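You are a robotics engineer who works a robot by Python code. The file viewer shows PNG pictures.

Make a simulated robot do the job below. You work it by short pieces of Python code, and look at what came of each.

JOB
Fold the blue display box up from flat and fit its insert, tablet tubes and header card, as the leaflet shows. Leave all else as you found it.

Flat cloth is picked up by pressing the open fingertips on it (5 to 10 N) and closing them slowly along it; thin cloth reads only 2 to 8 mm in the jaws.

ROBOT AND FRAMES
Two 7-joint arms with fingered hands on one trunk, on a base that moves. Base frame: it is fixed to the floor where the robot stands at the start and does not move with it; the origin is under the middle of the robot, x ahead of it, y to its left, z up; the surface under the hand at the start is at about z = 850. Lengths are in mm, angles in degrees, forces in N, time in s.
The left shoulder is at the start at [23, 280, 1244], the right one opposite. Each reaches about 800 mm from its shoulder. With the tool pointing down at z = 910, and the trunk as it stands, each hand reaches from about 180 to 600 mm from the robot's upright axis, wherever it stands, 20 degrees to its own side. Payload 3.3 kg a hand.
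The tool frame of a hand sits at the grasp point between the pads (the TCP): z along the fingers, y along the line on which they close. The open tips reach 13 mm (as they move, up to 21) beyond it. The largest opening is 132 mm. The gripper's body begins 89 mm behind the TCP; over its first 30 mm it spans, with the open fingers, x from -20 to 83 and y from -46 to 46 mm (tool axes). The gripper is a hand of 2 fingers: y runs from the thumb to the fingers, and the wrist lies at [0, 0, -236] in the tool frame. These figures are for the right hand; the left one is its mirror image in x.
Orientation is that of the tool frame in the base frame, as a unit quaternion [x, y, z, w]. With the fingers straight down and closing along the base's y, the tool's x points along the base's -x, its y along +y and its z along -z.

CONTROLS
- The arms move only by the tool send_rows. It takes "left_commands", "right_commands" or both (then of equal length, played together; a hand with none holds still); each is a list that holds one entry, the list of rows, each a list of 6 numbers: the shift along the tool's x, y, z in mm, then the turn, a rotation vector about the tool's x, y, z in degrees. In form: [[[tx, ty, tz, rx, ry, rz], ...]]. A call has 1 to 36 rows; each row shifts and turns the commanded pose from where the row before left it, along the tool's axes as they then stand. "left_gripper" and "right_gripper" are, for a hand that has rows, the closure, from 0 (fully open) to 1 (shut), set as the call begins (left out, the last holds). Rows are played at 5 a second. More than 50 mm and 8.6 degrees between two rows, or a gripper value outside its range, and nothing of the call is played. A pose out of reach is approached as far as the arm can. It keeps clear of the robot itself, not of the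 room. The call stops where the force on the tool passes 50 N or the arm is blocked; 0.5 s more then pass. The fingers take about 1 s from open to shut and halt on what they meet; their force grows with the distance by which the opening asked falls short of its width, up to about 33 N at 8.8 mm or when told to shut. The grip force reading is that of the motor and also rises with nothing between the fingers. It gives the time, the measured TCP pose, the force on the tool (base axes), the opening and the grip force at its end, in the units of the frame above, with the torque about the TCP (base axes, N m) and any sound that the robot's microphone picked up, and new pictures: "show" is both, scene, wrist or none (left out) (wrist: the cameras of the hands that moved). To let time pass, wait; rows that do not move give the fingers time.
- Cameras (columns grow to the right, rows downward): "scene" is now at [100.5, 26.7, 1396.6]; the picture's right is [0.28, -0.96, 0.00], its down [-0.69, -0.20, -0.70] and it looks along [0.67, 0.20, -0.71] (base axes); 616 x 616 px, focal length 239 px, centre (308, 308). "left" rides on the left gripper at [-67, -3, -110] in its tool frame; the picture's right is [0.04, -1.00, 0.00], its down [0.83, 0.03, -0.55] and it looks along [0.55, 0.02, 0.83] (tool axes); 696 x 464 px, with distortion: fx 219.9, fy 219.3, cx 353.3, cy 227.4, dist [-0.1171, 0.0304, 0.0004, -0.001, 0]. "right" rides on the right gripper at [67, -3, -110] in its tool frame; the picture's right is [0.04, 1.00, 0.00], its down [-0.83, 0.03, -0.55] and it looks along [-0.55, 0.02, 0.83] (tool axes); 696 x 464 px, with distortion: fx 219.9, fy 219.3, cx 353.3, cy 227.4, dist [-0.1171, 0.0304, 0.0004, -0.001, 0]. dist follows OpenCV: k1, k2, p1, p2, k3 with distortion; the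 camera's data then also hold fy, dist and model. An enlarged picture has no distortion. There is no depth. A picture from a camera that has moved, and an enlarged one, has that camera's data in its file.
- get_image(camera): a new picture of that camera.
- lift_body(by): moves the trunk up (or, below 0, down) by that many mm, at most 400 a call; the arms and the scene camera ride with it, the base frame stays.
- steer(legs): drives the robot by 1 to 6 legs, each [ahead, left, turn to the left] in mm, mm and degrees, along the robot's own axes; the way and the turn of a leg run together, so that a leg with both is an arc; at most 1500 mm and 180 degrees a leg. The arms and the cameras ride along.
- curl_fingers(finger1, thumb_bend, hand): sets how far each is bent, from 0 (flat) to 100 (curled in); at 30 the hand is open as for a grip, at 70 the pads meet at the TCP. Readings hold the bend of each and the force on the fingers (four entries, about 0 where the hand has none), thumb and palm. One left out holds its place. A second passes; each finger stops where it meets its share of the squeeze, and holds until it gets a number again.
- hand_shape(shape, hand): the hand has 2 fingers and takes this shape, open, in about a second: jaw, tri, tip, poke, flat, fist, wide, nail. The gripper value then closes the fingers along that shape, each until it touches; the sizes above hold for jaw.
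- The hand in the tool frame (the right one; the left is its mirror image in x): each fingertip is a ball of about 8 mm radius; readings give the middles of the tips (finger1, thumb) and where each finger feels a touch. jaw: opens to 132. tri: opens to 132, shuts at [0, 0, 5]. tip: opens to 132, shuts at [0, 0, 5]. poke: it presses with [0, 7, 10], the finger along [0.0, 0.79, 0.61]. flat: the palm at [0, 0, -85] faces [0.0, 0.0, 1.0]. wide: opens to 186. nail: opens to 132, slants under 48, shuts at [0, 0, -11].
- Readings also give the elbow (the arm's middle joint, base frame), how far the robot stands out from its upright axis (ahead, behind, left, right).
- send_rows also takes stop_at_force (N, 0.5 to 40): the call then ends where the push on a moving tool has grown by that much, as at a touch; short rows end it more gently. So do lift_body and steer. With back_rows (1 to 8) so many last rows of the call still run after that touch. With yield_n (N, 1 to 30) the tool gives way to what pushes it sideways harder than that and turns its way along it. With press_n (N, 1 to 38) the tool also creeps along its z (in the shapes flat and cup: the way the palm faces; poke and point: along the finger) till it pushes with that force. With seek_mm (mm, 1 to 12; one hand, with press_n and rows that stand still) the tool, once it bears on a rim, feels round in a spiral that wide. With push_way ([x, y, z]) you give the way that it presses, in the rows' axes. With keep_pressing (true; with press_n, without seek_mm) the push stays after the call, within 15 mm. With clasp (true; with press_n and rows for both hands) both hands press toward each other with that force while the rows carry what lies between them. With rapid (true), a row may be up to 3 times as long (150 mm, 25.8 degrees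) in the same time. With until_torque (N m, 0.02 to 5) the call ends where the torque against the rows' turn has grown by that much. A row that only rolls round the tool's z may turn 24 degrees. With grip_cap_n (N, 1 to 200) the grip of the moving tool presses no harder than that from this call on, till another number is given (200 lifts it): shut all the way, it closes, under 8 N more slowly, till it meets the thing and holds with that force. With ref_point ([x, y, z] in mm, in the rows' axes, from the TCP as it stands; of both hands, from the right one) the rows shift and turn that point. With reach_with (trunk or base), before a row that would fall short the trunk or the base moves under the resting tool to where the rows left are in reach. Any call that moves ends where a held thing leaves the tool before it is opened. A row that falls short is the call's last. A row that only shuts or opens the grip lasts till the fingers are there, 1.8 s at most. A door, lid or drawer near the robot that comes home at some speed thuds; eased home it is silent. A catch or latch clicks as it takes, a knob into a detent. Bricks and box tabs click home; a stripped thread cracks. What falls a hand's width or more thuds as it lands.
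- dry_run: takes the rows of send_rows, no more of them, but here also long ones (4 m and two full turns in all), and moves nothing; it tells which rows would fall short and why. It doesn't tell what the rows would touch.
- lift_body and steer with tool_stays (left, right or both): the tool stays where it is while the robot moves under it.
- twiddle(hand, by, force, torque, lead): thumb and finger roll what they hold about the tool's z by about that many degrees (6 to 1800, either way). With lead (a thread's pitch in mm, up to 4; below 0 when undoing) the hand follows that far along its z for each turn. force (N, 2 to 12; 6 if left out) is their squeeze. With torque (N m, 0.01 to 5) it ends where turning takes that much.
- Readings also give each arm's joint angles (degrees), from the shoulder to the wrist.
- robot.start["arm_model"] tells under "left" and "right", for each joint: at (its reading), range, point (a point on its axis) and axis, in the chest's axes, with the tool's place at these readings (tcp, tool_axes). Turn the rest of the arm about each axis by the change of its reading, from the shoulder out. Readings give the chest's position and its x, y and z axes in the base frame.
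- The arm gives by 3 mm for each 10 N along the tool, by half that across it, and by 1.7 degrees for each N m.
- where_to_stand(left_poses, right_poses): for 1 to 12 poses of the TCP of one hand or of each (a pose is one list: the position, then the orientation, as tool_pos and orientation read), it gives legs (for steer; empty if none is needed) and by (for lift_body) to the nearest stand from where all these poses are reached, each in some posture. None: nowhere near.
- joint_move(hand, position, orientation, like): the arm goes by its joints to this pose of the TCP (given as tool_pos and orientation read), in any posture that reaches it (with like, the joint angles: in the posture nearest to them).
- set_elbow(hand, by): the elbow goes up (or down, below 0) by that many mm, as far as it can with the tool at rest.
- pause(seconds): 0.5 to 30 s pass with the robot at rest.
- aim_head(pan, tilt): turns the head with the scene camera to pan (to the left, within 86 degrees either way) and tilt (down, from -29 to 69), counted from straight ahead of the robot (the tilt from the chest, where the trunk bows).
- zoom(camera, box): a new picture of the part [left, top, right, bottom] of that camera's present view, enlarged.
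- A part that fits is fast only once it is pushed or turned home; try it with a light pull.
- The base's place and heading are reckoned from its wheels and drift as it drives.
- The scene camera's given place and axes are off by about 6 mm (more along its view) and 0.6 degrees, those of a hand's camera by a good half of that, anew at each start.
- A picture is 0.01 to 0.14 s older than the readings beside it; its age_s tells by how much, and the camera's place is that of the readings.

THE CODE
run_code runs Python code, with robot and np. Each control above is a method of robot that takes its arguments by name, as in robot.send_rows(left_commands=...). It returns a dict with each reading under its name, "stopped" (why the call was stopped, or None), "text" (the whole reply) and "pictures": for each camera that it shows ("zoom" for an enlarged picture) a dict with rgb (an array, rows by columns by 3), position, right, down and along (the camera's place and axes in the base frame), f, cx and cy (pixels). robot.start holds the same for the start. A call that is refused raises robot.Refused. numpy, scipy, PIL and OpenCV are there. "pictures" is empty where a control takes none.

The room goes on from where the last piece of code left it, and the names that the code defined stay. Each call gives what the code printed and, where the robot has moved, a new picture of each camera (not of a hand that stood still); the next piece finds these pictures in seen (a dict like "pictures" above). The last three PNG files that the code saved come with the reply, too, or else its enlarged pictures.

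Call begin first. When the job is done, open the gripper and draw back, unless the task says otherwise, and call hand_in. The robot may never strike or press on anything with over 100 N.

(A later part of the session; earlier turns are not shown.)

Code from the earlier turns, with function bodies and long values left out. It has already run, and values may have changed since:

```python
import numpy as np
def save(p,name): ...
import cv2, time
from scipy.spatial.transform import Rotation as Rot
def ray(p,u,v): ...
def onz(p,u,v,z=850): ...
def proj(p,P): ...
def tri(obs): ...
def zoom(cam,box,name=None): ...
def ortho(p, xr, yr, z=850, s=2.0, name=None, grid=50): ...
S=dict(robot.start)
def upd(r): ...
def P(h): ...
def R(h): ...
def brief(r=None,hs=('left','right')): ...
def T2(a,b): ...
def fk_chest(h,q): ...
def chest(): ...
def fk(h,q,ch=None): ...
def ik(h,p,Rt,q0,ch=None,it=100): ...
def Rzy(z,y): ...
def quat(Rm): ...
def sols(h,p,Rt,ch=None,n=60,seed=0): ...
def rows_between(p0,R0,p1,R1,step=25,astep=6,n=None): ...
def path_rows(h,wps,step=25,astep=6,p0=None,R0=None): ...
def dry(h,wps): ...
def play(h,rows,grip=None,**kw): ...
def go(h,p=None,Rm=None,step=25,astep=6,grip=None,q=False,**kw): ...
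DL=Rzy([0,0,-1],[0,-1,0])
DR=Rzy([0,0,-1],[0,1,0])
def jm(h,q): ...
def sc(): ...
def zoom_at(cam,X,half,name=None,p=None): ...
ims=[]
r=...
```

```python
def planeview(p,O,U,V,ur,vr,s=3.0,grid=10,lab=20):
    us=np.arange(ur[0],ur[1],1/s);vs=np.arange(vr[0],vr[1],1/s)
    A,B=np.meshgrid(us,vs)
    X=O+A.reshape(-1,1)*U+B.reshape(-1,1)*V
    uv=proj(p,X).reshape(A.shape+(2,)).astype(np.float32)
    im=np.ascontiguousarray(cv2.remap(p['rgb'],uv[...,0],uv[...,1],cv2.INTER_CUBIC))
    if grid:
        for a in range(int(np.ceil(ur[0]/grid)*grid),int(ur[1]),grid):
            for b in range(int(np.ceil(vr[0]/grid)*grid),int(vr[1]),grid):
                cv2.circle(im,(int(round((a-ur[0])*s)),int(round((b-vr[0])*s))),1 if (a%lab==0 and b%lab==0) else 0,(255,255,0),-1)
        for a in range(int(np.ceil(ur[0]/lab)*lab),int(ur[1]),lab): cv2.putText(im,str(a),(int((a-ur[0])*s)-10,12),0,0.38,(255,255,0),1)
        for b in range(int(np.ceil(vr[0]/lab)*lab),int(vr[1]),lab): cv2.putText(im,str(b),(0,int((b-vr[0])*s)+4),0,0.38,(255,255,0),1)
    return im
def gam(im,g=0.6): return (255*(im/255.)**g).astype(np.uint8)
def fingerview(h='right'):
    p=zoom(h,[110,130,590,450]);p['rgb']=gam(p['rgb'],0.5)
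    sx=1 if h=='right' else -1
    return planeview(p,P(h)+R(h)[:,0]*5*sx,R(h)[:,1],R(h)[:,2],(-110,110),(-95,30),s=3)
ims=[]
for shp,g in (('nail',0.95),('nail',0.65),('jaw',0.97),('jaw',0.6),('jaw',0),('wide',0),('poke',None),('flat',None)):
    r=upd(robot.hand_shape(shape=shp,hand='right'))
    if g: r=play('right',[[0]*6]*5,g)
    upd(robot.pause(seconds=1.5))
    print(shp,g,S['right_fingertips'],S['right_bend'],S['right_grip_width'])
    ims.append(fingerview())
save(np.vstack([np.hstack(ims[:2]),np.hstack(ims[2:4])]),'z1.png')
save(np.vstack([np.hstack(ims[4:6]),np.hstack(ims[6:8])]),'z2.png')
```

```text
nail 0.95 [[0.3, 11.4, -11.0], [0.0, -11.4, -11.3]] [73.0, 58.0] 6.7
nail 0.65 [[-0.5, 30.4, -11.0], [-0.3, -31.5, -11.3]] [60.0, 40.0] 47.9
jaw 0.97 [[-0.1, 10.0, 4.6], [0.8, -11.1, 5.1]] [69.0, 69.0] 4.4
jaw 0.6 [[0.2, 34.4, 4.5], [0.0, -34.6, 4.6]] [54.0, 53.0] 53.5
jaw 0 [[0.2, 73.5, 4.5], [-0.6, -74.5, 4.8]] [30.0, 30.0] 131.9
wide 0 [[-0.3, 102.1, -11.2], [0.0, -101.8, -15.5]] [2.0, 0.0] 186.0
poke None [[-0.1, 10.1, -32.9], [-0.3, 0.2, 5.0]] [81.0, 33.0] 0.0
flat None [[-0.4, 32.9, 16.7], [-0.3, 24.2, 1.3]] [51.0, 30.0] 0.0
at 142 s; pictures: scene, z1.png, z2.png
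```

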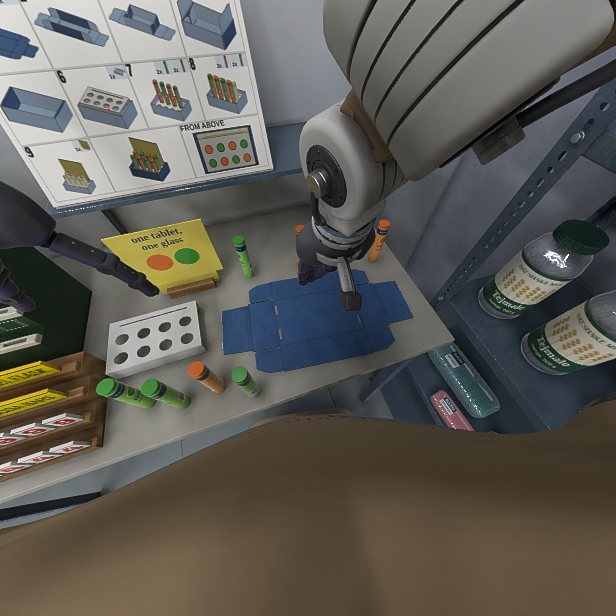

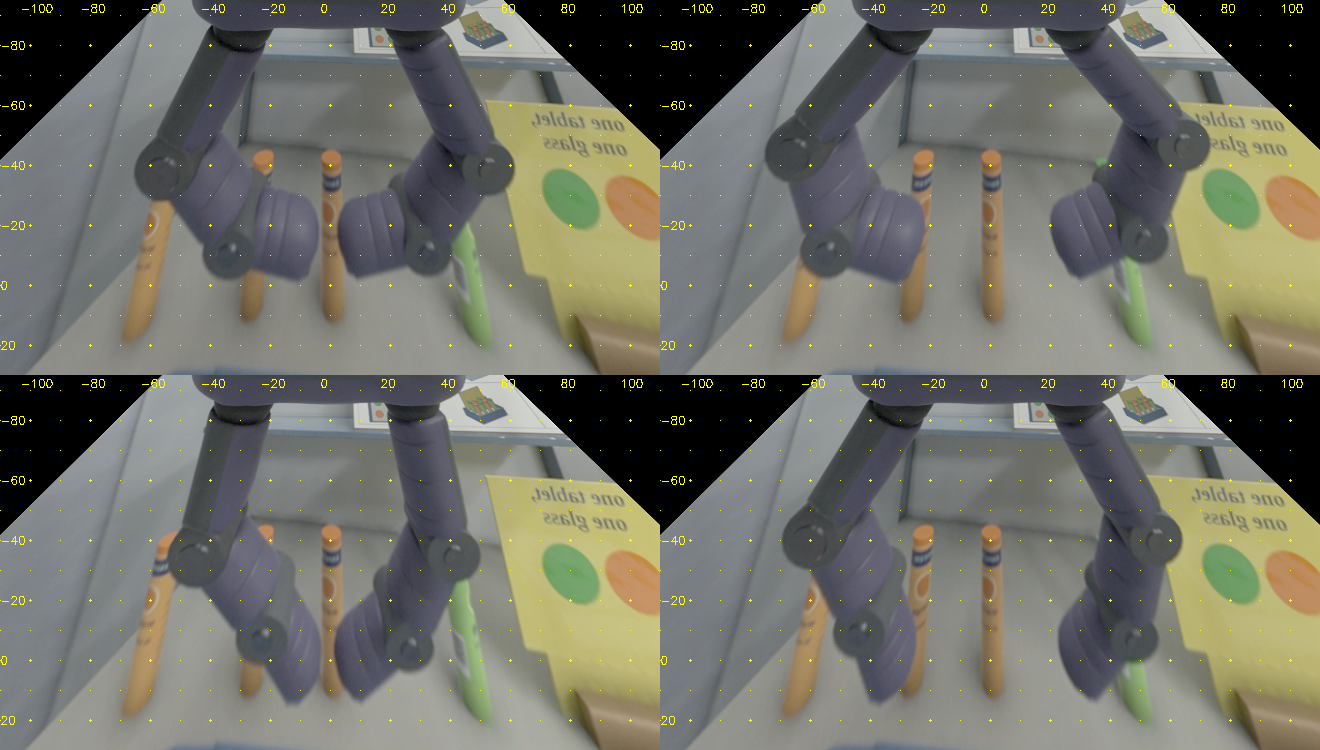

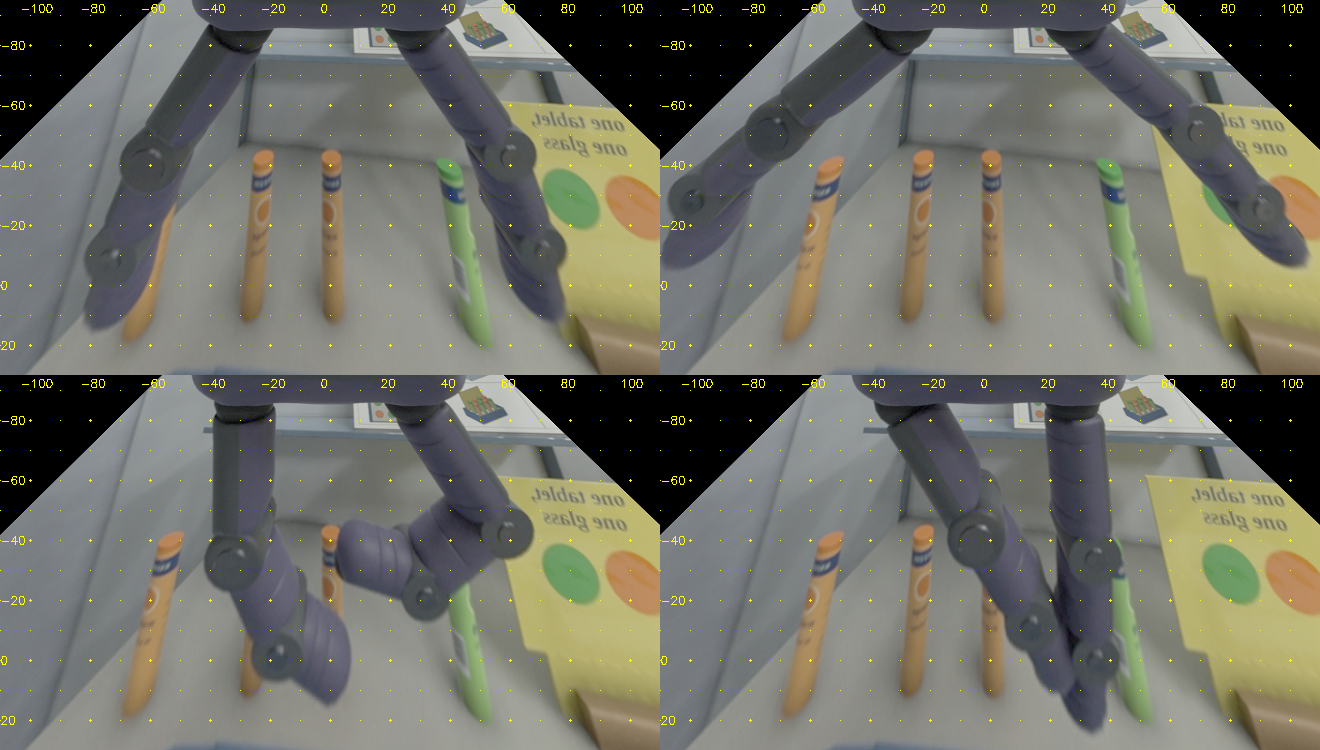

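```python
def rackd(p): return float(np.array([-0.17,0.985])@(np.array(p)[:2]-[480,-260]))
def armclear():
    pts=fk('right',S['right_joint angles'])[2]
    return min(rackd(S['right_elbow']),rackd(pts[4]),rackd(pts[5]))
def Rz(a): return Rot.from_euler('z',a,degrees=True).as_matrix()
def Rax(ax,a):
    ax=np.array(ax,float);return Rot.from_rotvec(ax/np.linalg.norm(ax)*np.radians(a)).as_matrix()
def gos(h,wps,chunk=6,step=25,astep=7,grip=None,q=False,**kw):
    rows=path_rows(h,wps,step,astep)
    if h=='left': chunk=36
    for i in range(0,len(rows),chunk):
        c0=armclear()
        r=play(h,rows[i:i+chunk],grip,**kw)
        if r['stopped']:break
        if h=='right' and armclear()<105 and armclear()<c0:
            print('ELBOW NEAR RACK',armclear());brief(r,[h]);raise RuntimeError('rack')
    if not q or r['stopped']:
        brief(r,[h]);print('   elbow',S[h+'_elbow'],'rack %.0f'%armclear(),'q',S[h+'_joint angles'])
    return r
def boxzoom(cam,pts,m=10,name=None):
    p=robot.get_image(camera=cam)['pictures'][cam];H,W=p['rgb'].shape[:2]
    uv=proj(p,np.array(pts,float));lo=np.maximum(uv.min(0)-m,0);hi=np.minimum(uv.max(0)+m,[W,H])
    z=zoom(cam,[lo[0],lo[1],hi[0],hi[1]],name);z['cam']=cam;return z
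BL=[[360,310,850],[360,-180,850],[630,310,850],[630,-180,850],[360,60,850],[630,60,850]]
upd(robot.hand_shape(shape='wide',hand='right'))
views=[]
for p,Rm in (([430,70,1050],Rzy([0.15,0,-1],[0,1,0])),([480,30,1030],Rz(45)@DR),([500,60,1030],Rz(100)@DR),([510,90,1040],Rz(165)@DR),([480,60,1040],Rz(80)@DR),([440,100,1040],Rz(-25)@DR),([420,20,1000],DR)):
    gos('right',[(p,Rm)])
    upd(robot.pause(seconds=0.6))
    views.append(boxzoom('right',BL))
views.append(boxzoom('scene',BL))
ims=[ortho(v,(340,660),(-200,330),s=1,grid=50) for v in views]
save(np.vstack([np.hstack(ims[:3]),np.hstack(ims[3:6]),np.hstack(ims[6:8]+[ims[0]*0])]),'z1.png')
```

```text
> right joints allow a turn about the tool's z of: [60.0, -290.0]
right t 143.4 p [ 430.9   69.6 1050.2] z [0.14, -0.0, -0.99] y [0.0, 1.0, -0.0] F [0.6, -0.4, 0.7] w 185.6 gf 0.1 ff [0.0, 0.0, 0.0, 0.1, 0.1, 0.0]
   elbow [356.0, -129.1, 1414.7] rack 150 q [129.1, 3.1, -105.6, 113.1, -65.6, 21.9, 110.7]
  > right joints allow a turn about the tool's z of: [130.0, -230.0]
right t 146.4 p [ 480.    29.5 1029.6] z [-0.0, 0.0, -1.0] y [-0.71, 0.7, 0.01] F [-0.2, 0.4, -0.2] w 185.6 gf 0.0 ff [0.0, 0.0, 0.1, 0.0, 0.1, 0.0]
   elbow [366.9, -143.1, 1402.7] rack 134 q [126.9, 6.0, -119.9, 99.0, -58.9, 31.5, 47.0]
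  > right joints allow a turn about the tool's z of: [190.0, -180.0]
right t 149.5 p [ 499.    59.7 1031.2] z [-0.0, -0.01, -1.0] y [-0.99, -0.17, 0.0] F [0.7, 0.5, 0.1] w 185.6 gf 0.0 ff [0.0, 0.0, 0.0, 0.0, 0.1, 0.1]
   elbow [358.9, -100.0, 1411.2] rack 178 q [130.2, -3.8, -128.8, 90.1, -48.4, 39.1, -5.1]
  > right joints allow a turn about the tool's z of: [260.0, -80.0]
right t 153.0 p [ 510.2   90.9 1040.2] z [0.0, 0.0, -1.0] y [-0.25, -0.97, -0.0] F [-0.2, -0.1, -0.4] w 185.6 gf 0.2 ff [0.0, 0.1, 0.0, 0.1, 0.0, 0.0]
   elbow [356.7, -66.9, 1402.6] rack 211 q [129.2, -9.4, -128.3, 81.1, -49.8, 43.5, -71.9]
  > right joints allow a turn about the tool's z of: [160.0, -200.0]
right t 157.1 p [ 479.7   59.4 1037.7] z [0.01, -0.0, -1.0] y [-0.98, 0.17, -0.01] F [-0.1, 0.4, 0.5] w 185.6 gf 0.2 ff [0.0, 0.1, 0.0, 0.1, 0.0, 0.0]
   elbow [380.2, -125.8, 1379.6] rack 149 q [121.4, 2.6, -109.5, 92.3, -70.9, 29.2, 9.6]
  > right joints allow a turn about the tool's z of: [50.0, -280.0]
right t 162.1 p [ 440.5   99.5 1041. ] z [-0.0, 0.0, -1.0] y [0.42, 0.91, -0.0] F [0.0, 0.4, -0.7] w 185.6 gf 0.0 ff [0.0, 0.0, 0.0, 0.1, 0.0, 0.1]
   elbow [372.8, -103.1, 1388.8] rack 173 q [123.5, -2.5, -106.3, 96.3, -68.3, 30.4, 124.9]
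ELBOW NEAR RACK 103.55399999999999
  > right joints allow a turn about the tool's z of: [70.0, -280.0]
right t 164.0 p [ 417.6   20.5 1000.8] z [-0.0, 0.0, -1.0] y [-0.0, 1.0, 0.0] F [-0.3, -0.9, -0.4] w 185.6 gf 0.1 ff [0.0, 0.0, 0.1, 0.0, 0.0, 0.1]
Traceback (most recent call last):
  File "code21", line 29, in <module>
    gos('right',[(p,Rm)])
    ~~~^^^^^^^^^^^^^^^^^^
  File "code21", line 17, in gos
    print('ELBOW NEAR RACK',armclear());brief(r,[h]);raise RuntimeError('rack')
                                                     ^^^^^^^^^^^^^^^^^^^^^^^^^^
RuntimeError: rack
at 164 s; pictures: scene, right, 146_zoom.png, 152_zoom.png, 158_zoom.png
```

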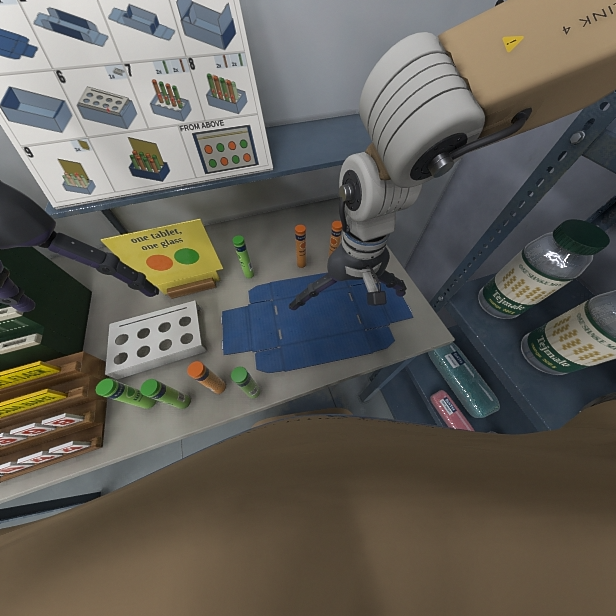

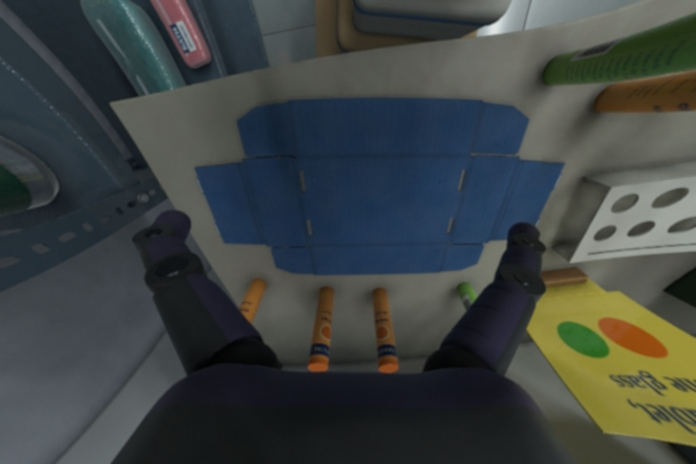

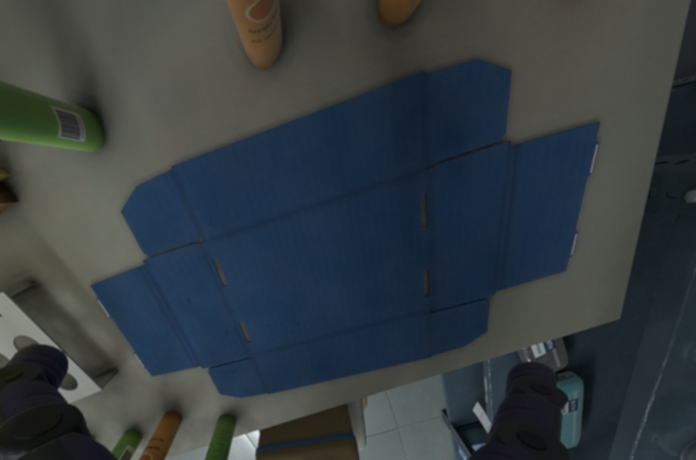

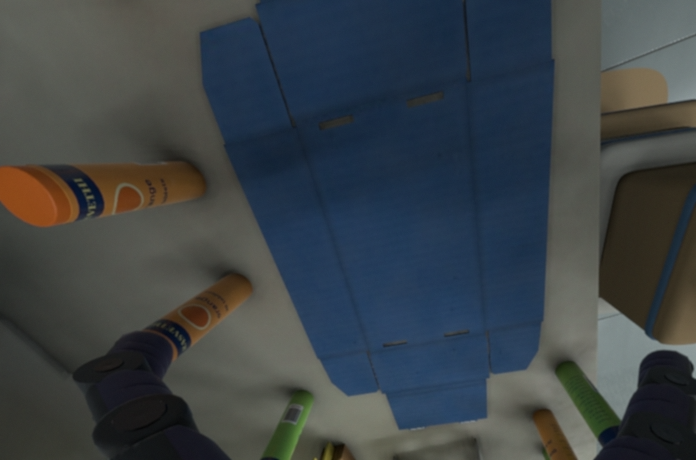

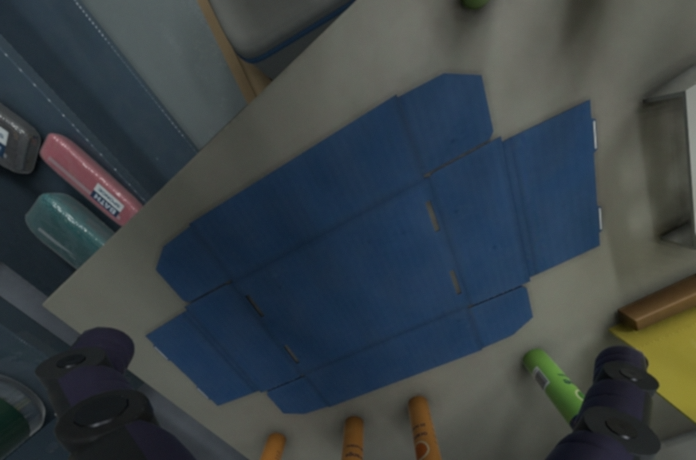

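```python
views.append(boxzoom('right',BL))
upd(robot.hand_shape(shape='jaw',hand='right'))
gos('right',[([480,10,1100],DR)],grip=0.9)
views.append(boxzoom('scene',BL))
for p,Rm in (([420,250,1060],DL),([450,230,1040],Rz(-45)@DL),([480,220,1040],Rz(-100)@DL),([490,220,1040],Rz(-140)@DL),([430,240,1060],Rz(-20)@Rzy([0.2,-0.2,-1],[0,-1,0]))):
    gos('left',[(p,Rm)],grip=0)
    upd(robot.pause(seconds=0.6))
    views.append(boxzoom('left',BL))
ims=[ortho(v,(340,660),(-200,330),s=1,grid=50) for v in views]
print(len(ims))
ims+=[ims[0]*0]*(15-len(ims))
save(np.vstack([np.hstack(ims[i:i+3]) for i in range(0,15,3)]),'z1.png')
```

```text
> right joints allow a turn about the tool's z of: [90.0, -270.0]
right t 166.4 p [ 480.5    9.6 1099.2] z [-0.0, -0.0, -1.0] y [-0.0, 1.0, 0.0] F [-0.4, 0.8, -0.5] w 48.5 gf 0.1 ff [0.0, 0.1, 0.0, 0.1, 0.0, 0.0]
   elbow [348.5, -166.4, 1425.0] rack 115 q [132.3, 10.0, -113.4, 95.2, -71.1, 39.2, 83.2]
  > left joints allow a turn about the tool's z of: [290.0, -70.0]
left t 168.6 p [ 420.   250.2 1059.8] z [-0.0, 0.0, -1.0] y [0.0, -1.0, -0.0] F [-0.7, -0.8, 0.2] w 131.9 gf 0.0 ff [0.0, 0.0, 0.0, 0.0, 0.1, 0.0]
   elbow [358.0, 448.1, 1415.9] rack 115 q [129.5, 10.8, -107.5, 113.3, -65.7, 30.8, 103.3]
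  > left joints allow a turn about the tool's z of: [240.0, -120.0]
left t 171.7 p [ 451.1  230.5 1040. ] z [-0.0, -0.0, -1.0] y [-0.71, -0.7, 0.0] F [0.0, 0.7, 1.0] w 131.9 gf 0.1 ff [0.1, 0.0, 0.1, 0.1, 0.1, 0.0]
   elbow [361.3, 417.4, 1411.7] rack 115 q [128.8, 4.4, -115.6, 103.9, -59.2, 31.5, 54.0]
  > left joints allow a turn about the tool's z of: [180.0, -180.0]
left t 174.4 p [ 478.5  219.7 1039.7] z [-0.0, 0.0, -1.0] y [-0.98, 0.17, 0.0] F [0.4, -0.1, -0.2] w 131.9 gf 0.1 ff [0.1, 0.0, 0.0, 0.1, 0.0, 0.0]
   elbow [354.2, 388.5, 1417.7] rack 115 q [132.3, -1.8, -125.7, 95.8, -49.3, 37.8, -2.1]
  > left joints allow a turn about the tool's z of: [140.0, -230.0]
left t 176.6 p [ 489.7  220.7 1041.3] z [0.01, -0.0, -1.0] y [-0.64, 0.77, -0.01] F [0.2, -0.3, -0.3] w 131.9 gf 0.0 ff [0.0, 0.0, 0.0, 0.1, 0.0, 0.0]
   elbow [349.3, 382.1, 1422.7] rack 115 q [133.6, -3.0, -129.5, 94.3, -44.9, 39.0, -41.8]
  > left joints allow a turn about the tool's z of: [260.0, -90.0]
left t 181.2 p [ 431.3  241.2 1058.4] z [0.11, -0.24, -0.96] y [-0.37, -0.91, 0.19] F [0.3, -0.7, 0.4] w 131.9 gf 0.1 ff [0.0, 0.1, 0.0, 0.0, 0.1, 0.0]
   elbow [349.1, 515.6, 1400.4] rack 115 q [128.0, 23.9, -107.6, 124.6, -55.6, 16.9, 84.1]
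13
at 182 s; pictures: scene, right, left, z1.png
```

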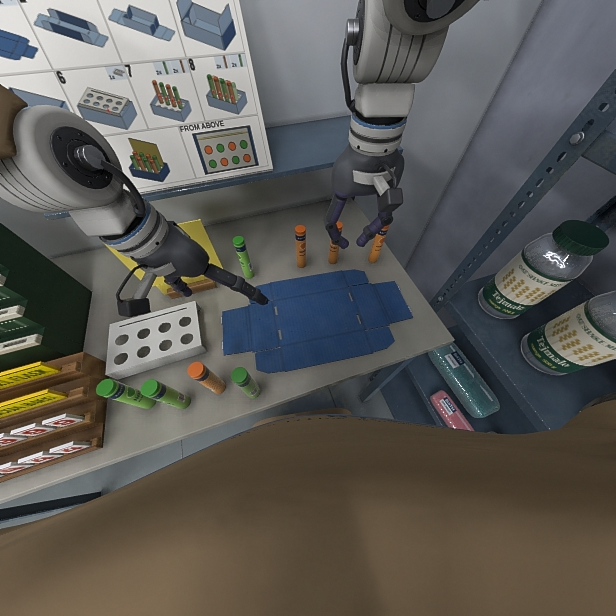

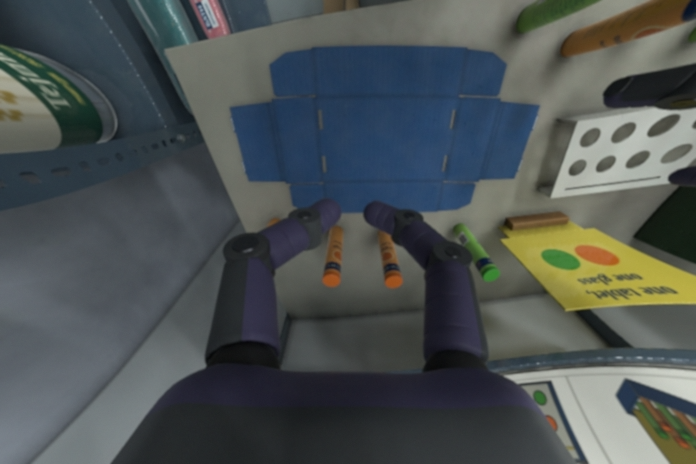

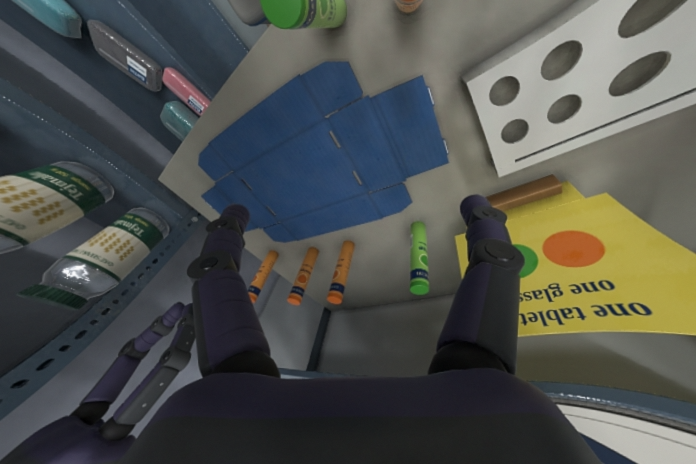

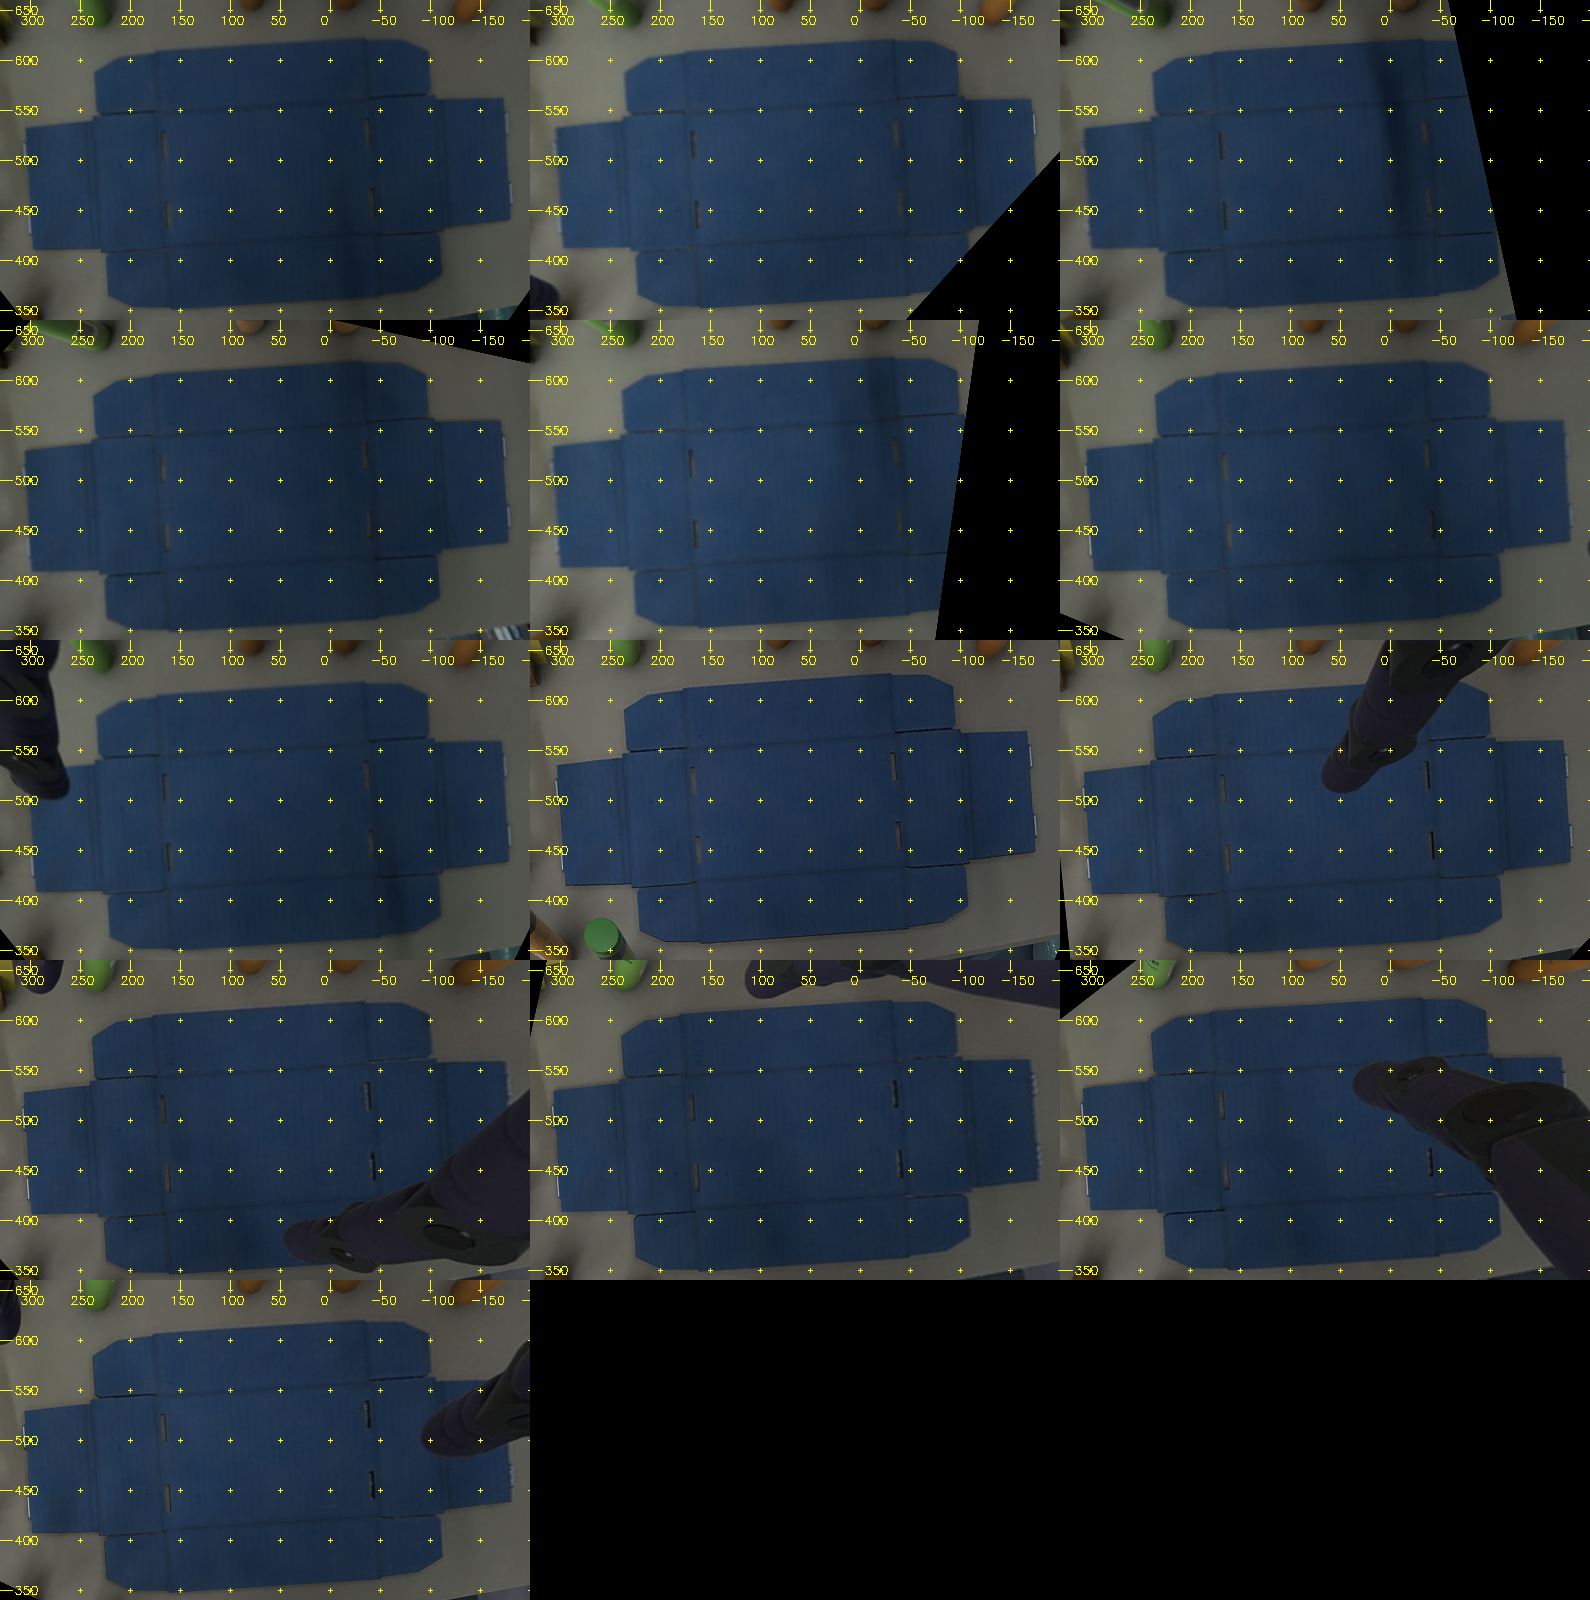

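```python
from scipy.optimize import least_squares
def blue(im):
    f=im.astype(np.float32);return (f[...,2]-f[...,0])/(f.sum(2)/3+15)
XR,YR,sc_=(320,680),(-220,350),3.0
oo=[ortho(v,XR,YR,z=852,s=sc_,grid=0) for v in views]
bm=[cv2.GaussianBlur(blue(o),(0,0),1.2) for o in oo]
feats=[(531,305),(411,298),(587,236),(545,236),(608,-97),(563,-102),(562,-173),(440,-181),(385,-111),(428,-111),(366,222),(410,227),(515,167),(445,163),(526,-37),(456,-42)]
obs=[]
for j,(x,y) in enumerate(feats):
    r0=int((XR[1]-x)*sc_);c0=int((YR[1]-y)*sc_);hw=60 if j>=12 else 42;m=33
    T=bm[0][r0-hw:r0+hw+1,c0-hw:c0+hw+1]
    for i,b in enumerate(bm):
        W=b[r0-hw-m:r0+hw+m+1,c0-hw-m:c0+hw+m+1]
        if (oo[i][r0-hw:r0+hw,c0-hw:c0+hw].sum(2)==0).any():continue
        res=cv2.matchTemplate(W,T,cv2.TM_CCOEFF_NORMED);_,mx,_,(a,bb)=cv2.minMaxLoc(res)
        if mx<(0.8 if j>=12 else 0.96) or not(0<a<2*m and 0<bb<2*m):continue
        da=0.5*(res[bb,a-1]-res[bb,a+1])/(res[bb,a-1]-2*mx+res[bb,a+1]);db=0.5*(res[bb-1,a]-res[bb+1,a])/(res[bb-1,a]-2*mx+res[bb+1,a])
        X=np.array([XR[1]-(r0+bb+db-m)/sc_,YR[1]-(c0+a+da-m)/sc_,852])
        obs.append((i,j,proj(views[i],X)))
print(len(obs),[sum(o[0]==i for o in obs) for i in range(len(views))])
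def corr(p,d):
    C=np.stack([p['right'],p['down'],p['along']],1).astype(float)
    C2=C@Rot.from_rotvec(np.radians(d[3:])).as_matrix();q=dict(p)
    q['position']=np.array(p['position'])+C@d[:3];q['right'],q['down'],q['along']=C2.T;return q
cams=['right','left','scene']
def resid(x):
    D={c:x[6*k:6*k+6] for k,c in enumerate(cams)};F=x[18:].reshape(-1,3)
    vs=[corr(v,D[v['cam']]) for v in views];out=[]
    for i,j,uv in obs:
        o,d=ray(vs[i],*uv);e=(F[j]-o);e=e-d*(e@d);out+=list(e/0.6)
    for c,(a,b) in zip(cams,((3,.35),(3,.35),(6,.6))): out+=list(D[c][:3]/a)+list(D[c][3:]/b)
    return np.array(out)
x0=np.r_[np.zeros(18),np.array([[x,y,852] for x,y in feats]).ravel()]
sol=least_squares(resid,x0,loss='soft_l1')
CAL={c:sol.x[6*k:6*k+6].copy() for k,c in enumerate(cams)}
print({c:np.round(v,2).tolist() for c,v in CAL.items()});print(sol.x[18:].reshape(-1,3));print('rms',np.sqrt(np.mean((sol.fun[:-18]*0.6)**2)))
```

```text
185 [16, 13, 10, 16, 10, 16, 15, 16, 16, 13, 16, 13, 15]
{'right': [1.75, 2.03, -4.72, 0.1, -0.03, -0.19], 'left': [0.3, 3.51, -1.87, 0.06, 0.01, 0.07], 'scene': [-0.72, 0.7, -16.64, -0.29, 0.23, 0.32]}
[[ 530.1  308.2  853.2]
 [ 409.   301.1  852.7]
 [ 586.6  238.8  853.1]
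 [ 544.6  239.   852.7]
 [ 608.   -96.9  853.6]
 [ 563.2 -102.5  853.2]
 [ 562.  -173.7  853.7]
 [ 439.2 -182.8  853. ]
 [ 383.5 -112.2  853. ]
 [ 427.  -112.3  852.6]
 [ 363.8  224.2  852.9]
 [ 408.2  229.6  852.4]
 [ 514.3  169.   853. ]
 [ 443.8  164.9  852.9]
 [ 525.7  -36.9  853.1]
 [ 455.1  -42.2  852.9]]
rms 0.5092528380145382
at 182 s; pictures: none, as the robot has not moved
```

```python
def img(cam): 
    p=corr(robot.get_image(camera=cam)['pictures'][cam],CAL[cam]);p['cam']=cam;return p
def zc(cam,box,name=None):
    p=corr(zoom(cam,box,name),CAL[cam]);p['cam']=cam;return p
def zpts(cam,pts,m=10,name=None,g=None):
    p=img(cam);H,W=p['rgb'].shape[:2]
    uv=proj(p,np.array(pts,float));lo=np.maximum(uv.min(0)-m,0);hi=np.minimum(uv.max(0)+m,[W,H])
    z=zc(cam,[lo[0],lo[1],hi[0],hi[1]])
    if g: z['rgb']=gam(z['rgb'],g)
    if name: save(z,name)
    return z
F=sol.x[18:].reshape(-1,3)
C0=F[12:16].mean(0);ev=(F[12]+F[13]-F[14]-F[15]);ev[2]=0;ev/=np.linalg.norm(ev);eu=np.array([ev[1],-ev[0],0]);ez=np.array([0,0,1.])
print(C0,np.round(eu,3).tolist(),np.round(ev,3).tolist(),np.degrees(np.arctan2(eu[1],eu[0])))
z=zpts('scene',[[420,-190,853],[420,60,853],[630,60,853],[630,-190,853],[360,-110,853]],5,g=0.6)
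save(planeview(z,C0,-ev,-eu,(-10,260),(-145,145),s=4),'z1.png')
z=zpts('left',[[400,320,853],[350,60,853],[620,60,853],[620,250,853],[350,240,853],[540,320,853]],5,g=0.6)
save(planeview(z,C0,-ev,-eu,(-260,10),(-145,145),s=4),'z2.png')
```

```text
[484.7  63.7 853. ] [0.998, 0.055, 0.0] [-0.055, 0.998, 0.0] 3.1525516191043343
at 182 s; pictures: z1.png, z2.png
```

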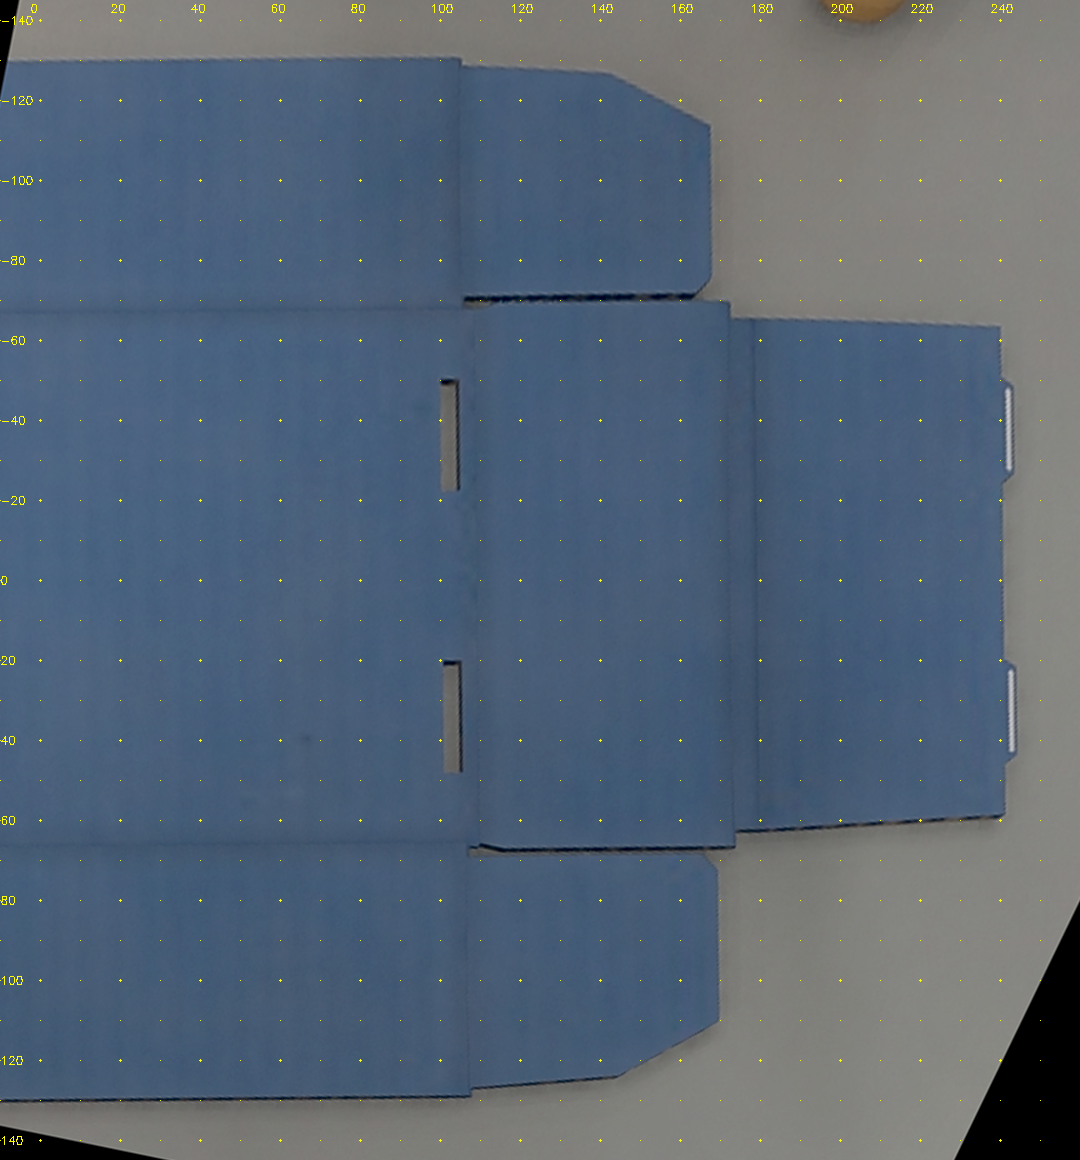

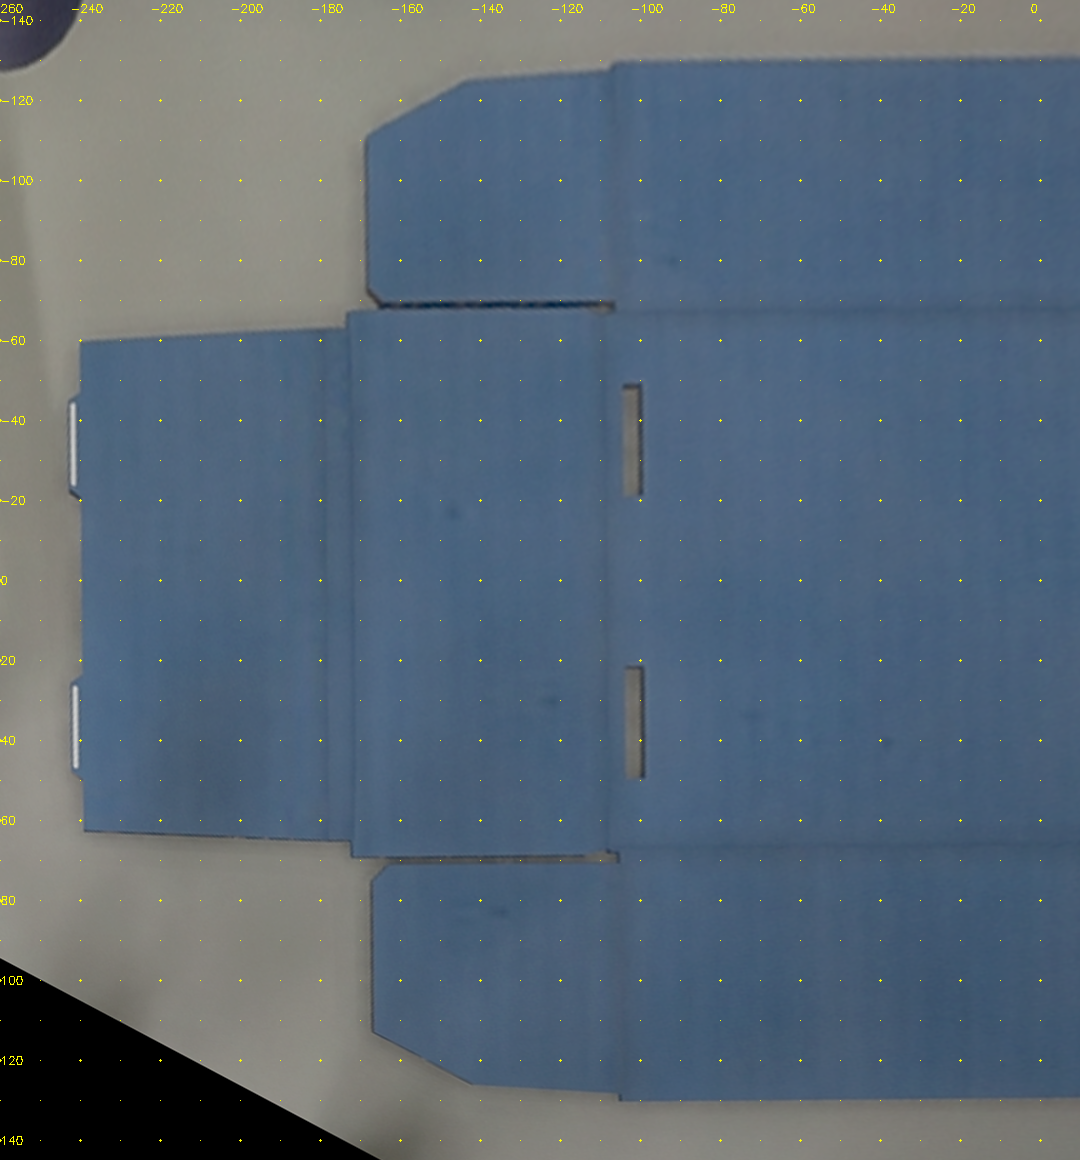

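```python
ang=3.65;eu=Rz(ang)@[1,0,0.];ev=Rz(ang)@[0,1,0.];C0=np.array([484.7,63.7,851.0])
gos('left',[([420,330,1100],Rz(-130)@DL)])
pa=img('left');save(pa,'z1.png')
gos('left',[([370,300,1080],Rz(-100)@DL)])
pb=img('left')
def overlay(p,polys,name=None,sc=1,col=(0,255,0)):
    im=np.ascontiguousarray(cv2.resize(p['rgb'],None,fx=sc,fy=sc,interpolation=cv2.INTER_CUBIC))
    for poly in polys:
        poly=np.array(poly,float)
        pts=np.vstack([np.linspace(poly[i],poly[i+1],12) for i in range(len(poly)-1)])
        uv=(proj(p,pts)+0.5)*sc-0.5
        cv2.polylines(im,[np.round(uv*16).astype(np.int32)],False,col,1,cv2.LINE_AA,4)
    if name: save(im,name)
    return im
overlay(pb,[[[x,140,700],[x,140,1250]] for x in (200,230,260)]+[[[170,140,z],[280,140,z]] for z in (850,950,1050,1150)],'z2.png',2)
```

```text
> left joints allow a turn about the tool's z of: [140.0, -210.0]
left t 186.1 p [ 420.1  330.6 1100.4] z [-0.0, 0.0, -1.0] y [-0.77, 0.64, 0.0] F [0.4, -0.4, 0.4] w 131.9 gf 0.1 ff [0.0, 0.1, 0.1, 0.0, 0.1, 0.1]
   elbow [303.0, 509.3, 1450.1] rack 118 q [143.5, 23.0, -118.9, 119.9, -61.0, 38.4, -35.6]
  > left joints allow a turn about the tool's z of: [180.0, -160.0]
left t 187.4 p [ 368.2  299.8 1079.3] z [0.0, 0.0, -1.0] y [-0.98, 0.17, -0.0] F [0.0, -0.1, -0.7] w 131.9 gf 0.1 ff [0.1, 0.0, 0.0, 0.0, 0.0, 0.0]
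   elbow [310.0, 497.9, 1452.6] rack 116 q [141.5, 20.7, -111.2, 131.3, -56.7, 33.6, 11.7]
at 187 s; pictures: scene, left, z1.png, z2.png
```

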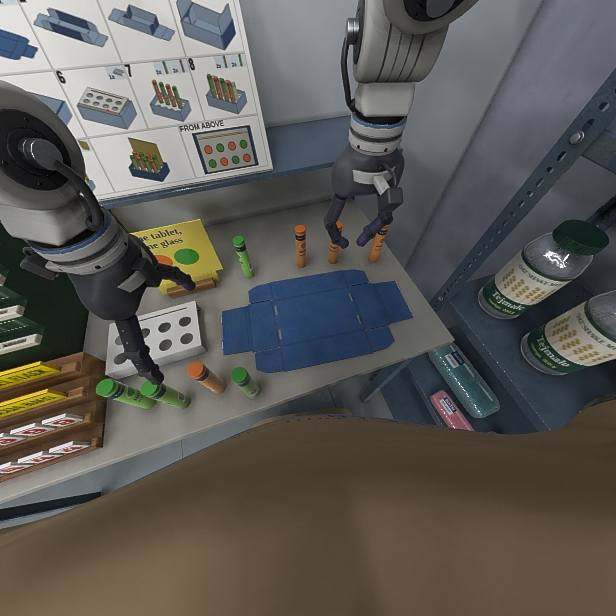

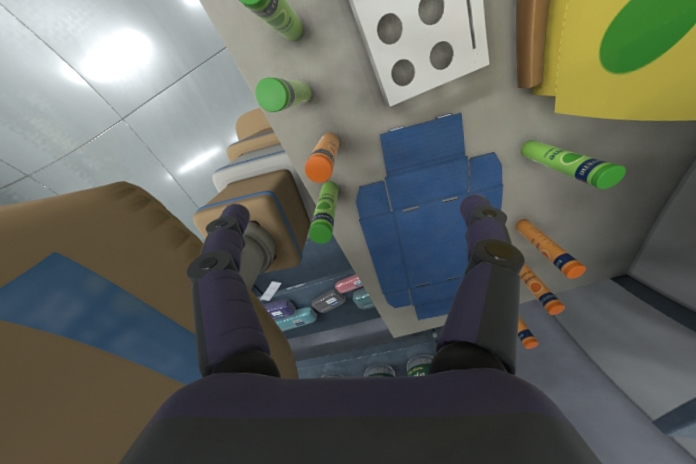

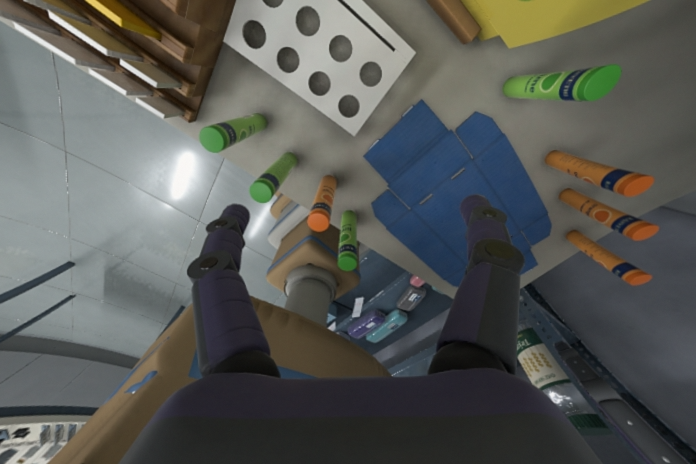

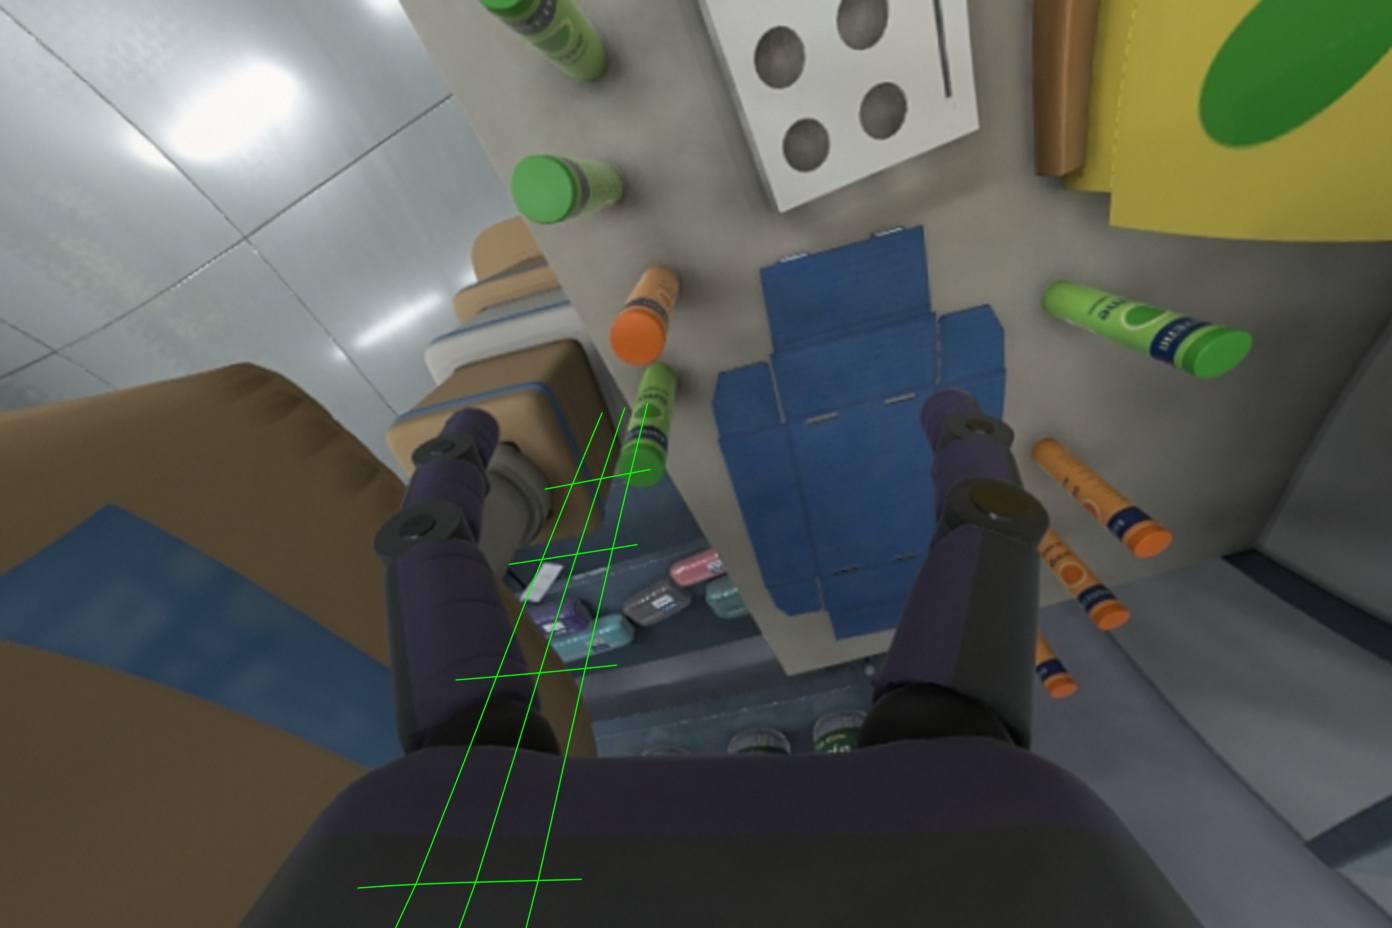

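```python
def B(u,v,w=0): return C0+eu*u+ev*v+ez*w
def elb(h,p,Rm,n=30):
    ss=[q for q in sols(h,p,Rm,n=n) if q[1]<90]
    if not ss: print(h,np.array(p),'NONE');return
    out=sorted([(fk(h,q)[2][3][2],rackd(fk(h,q)[2][3]),q) for q in ss],key=lambda t:t[0])
    print(h,np.array(p),len(ss))
    for t in (out[0],out[len(out)//2],out[-1]): print('    z %.0f rack %.0f'%t[:2],t[2],fk(h,t[2])[2][3])
elb('right',B(0,-70,13),Rzy([0,0,-1],ev))
elb('right',B(0,-70,13),Rzy([0,0.25,-1],eu))
elb('right',[545,-20,855],Rzy([-0.1,0,-1],-eu))
elb('right',[415,-130,890],Rzy([0,0,-1],-eu))
elb('left',B(-106,50,3),Rzy([0.1,0,-1],-eu))
```

```text
right [489.2  -6.2 864. ] 3
    z 1202 rack 84 [ 84.5  14.1 -96.5  85.9 -81.6  -5.7  68.1] [ 410.2 -186.7 1202.4]
    z 1246 rack 93 [  94.7   11.7 -113.7   89.6  -67.2    3.9   74.2] [ 413.6 -176.6 1245.5]
    z 1278 rack 110 [ 102.2    7.8 -126.7   92.2  -54.6    9.9   80.2] [ 412.3 -160.1 1278.2]
right [489.2  -6.2 864. ] 3
    z 1152 rack 28 [ 71.4  26.5 -76.7  90.8 -81.9 -10.7 146.3] [ 382.5 -248.2 1152.5]
    z 1245 rack 33 [  95.1   24.4 -116.4   96.9  -51.8    5.1  159. ] [ 398.9 -240.3 1245. ]
    z 1301 rack 71 [ 108.1   15.  -141.2   99.6  -27.9   11.5  170. ] [ 402.6 -201.5 1301.2]
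right [545 -20 855] 6
    z 1201 rack 137 [  84.6    3.3 -100.2   48.2  -82.     6.3  -48.3] [ 413.  -132.2 1200.8]
    z 1221 rack 137 [  89.8    3.  -113.9   54.6  -73.    17.2  -40.5] [ 414.9 -132.6 1220.6]
    z 1264 rack 150 [ 100.3   -1.1 -140.2   65.9  -47.1   32.8  -20.6] [ 413.4 -119.4 1264. ]
right [ 415 -130  890] 5
    z 1231 rack -36 [  90.7   42.1 -100.8  120.8  -80.7   -5.7  -15.3] [ 357.8 -317.7 1231.3]
    z 1243 rack -34 [  94.    41.5 -105.6  121.1  -77.3   -4.9  -14.9] [ 359.2 -315.8 1242.7]
    z 1297 rack -16 [ 108.7   35.9 -127.5  122.4  -59.9   -1.6  -12.3] [ 365.3 -296.  1297.1]
left [375.7 106.9 854. ] 5
    z 1195 rack 566 [  82.8  -18.6 -101.5   86.   -82.   -12.6   18.7] [ 386.7  298.  1195.3]
    z 1219 rack 560 [  88.5  -20.  -107.7   88.   -74.7   -7.1   21.9] [ 386.9  292.4 1218.9]
    z 1232 rack 556 [  91.9  -21.  -111.3   89.1  -70.3   -4.2   23.9] [ 385.6  288.3 1232.5]
at 187 s; pictures: none, as the robot has not moved
```

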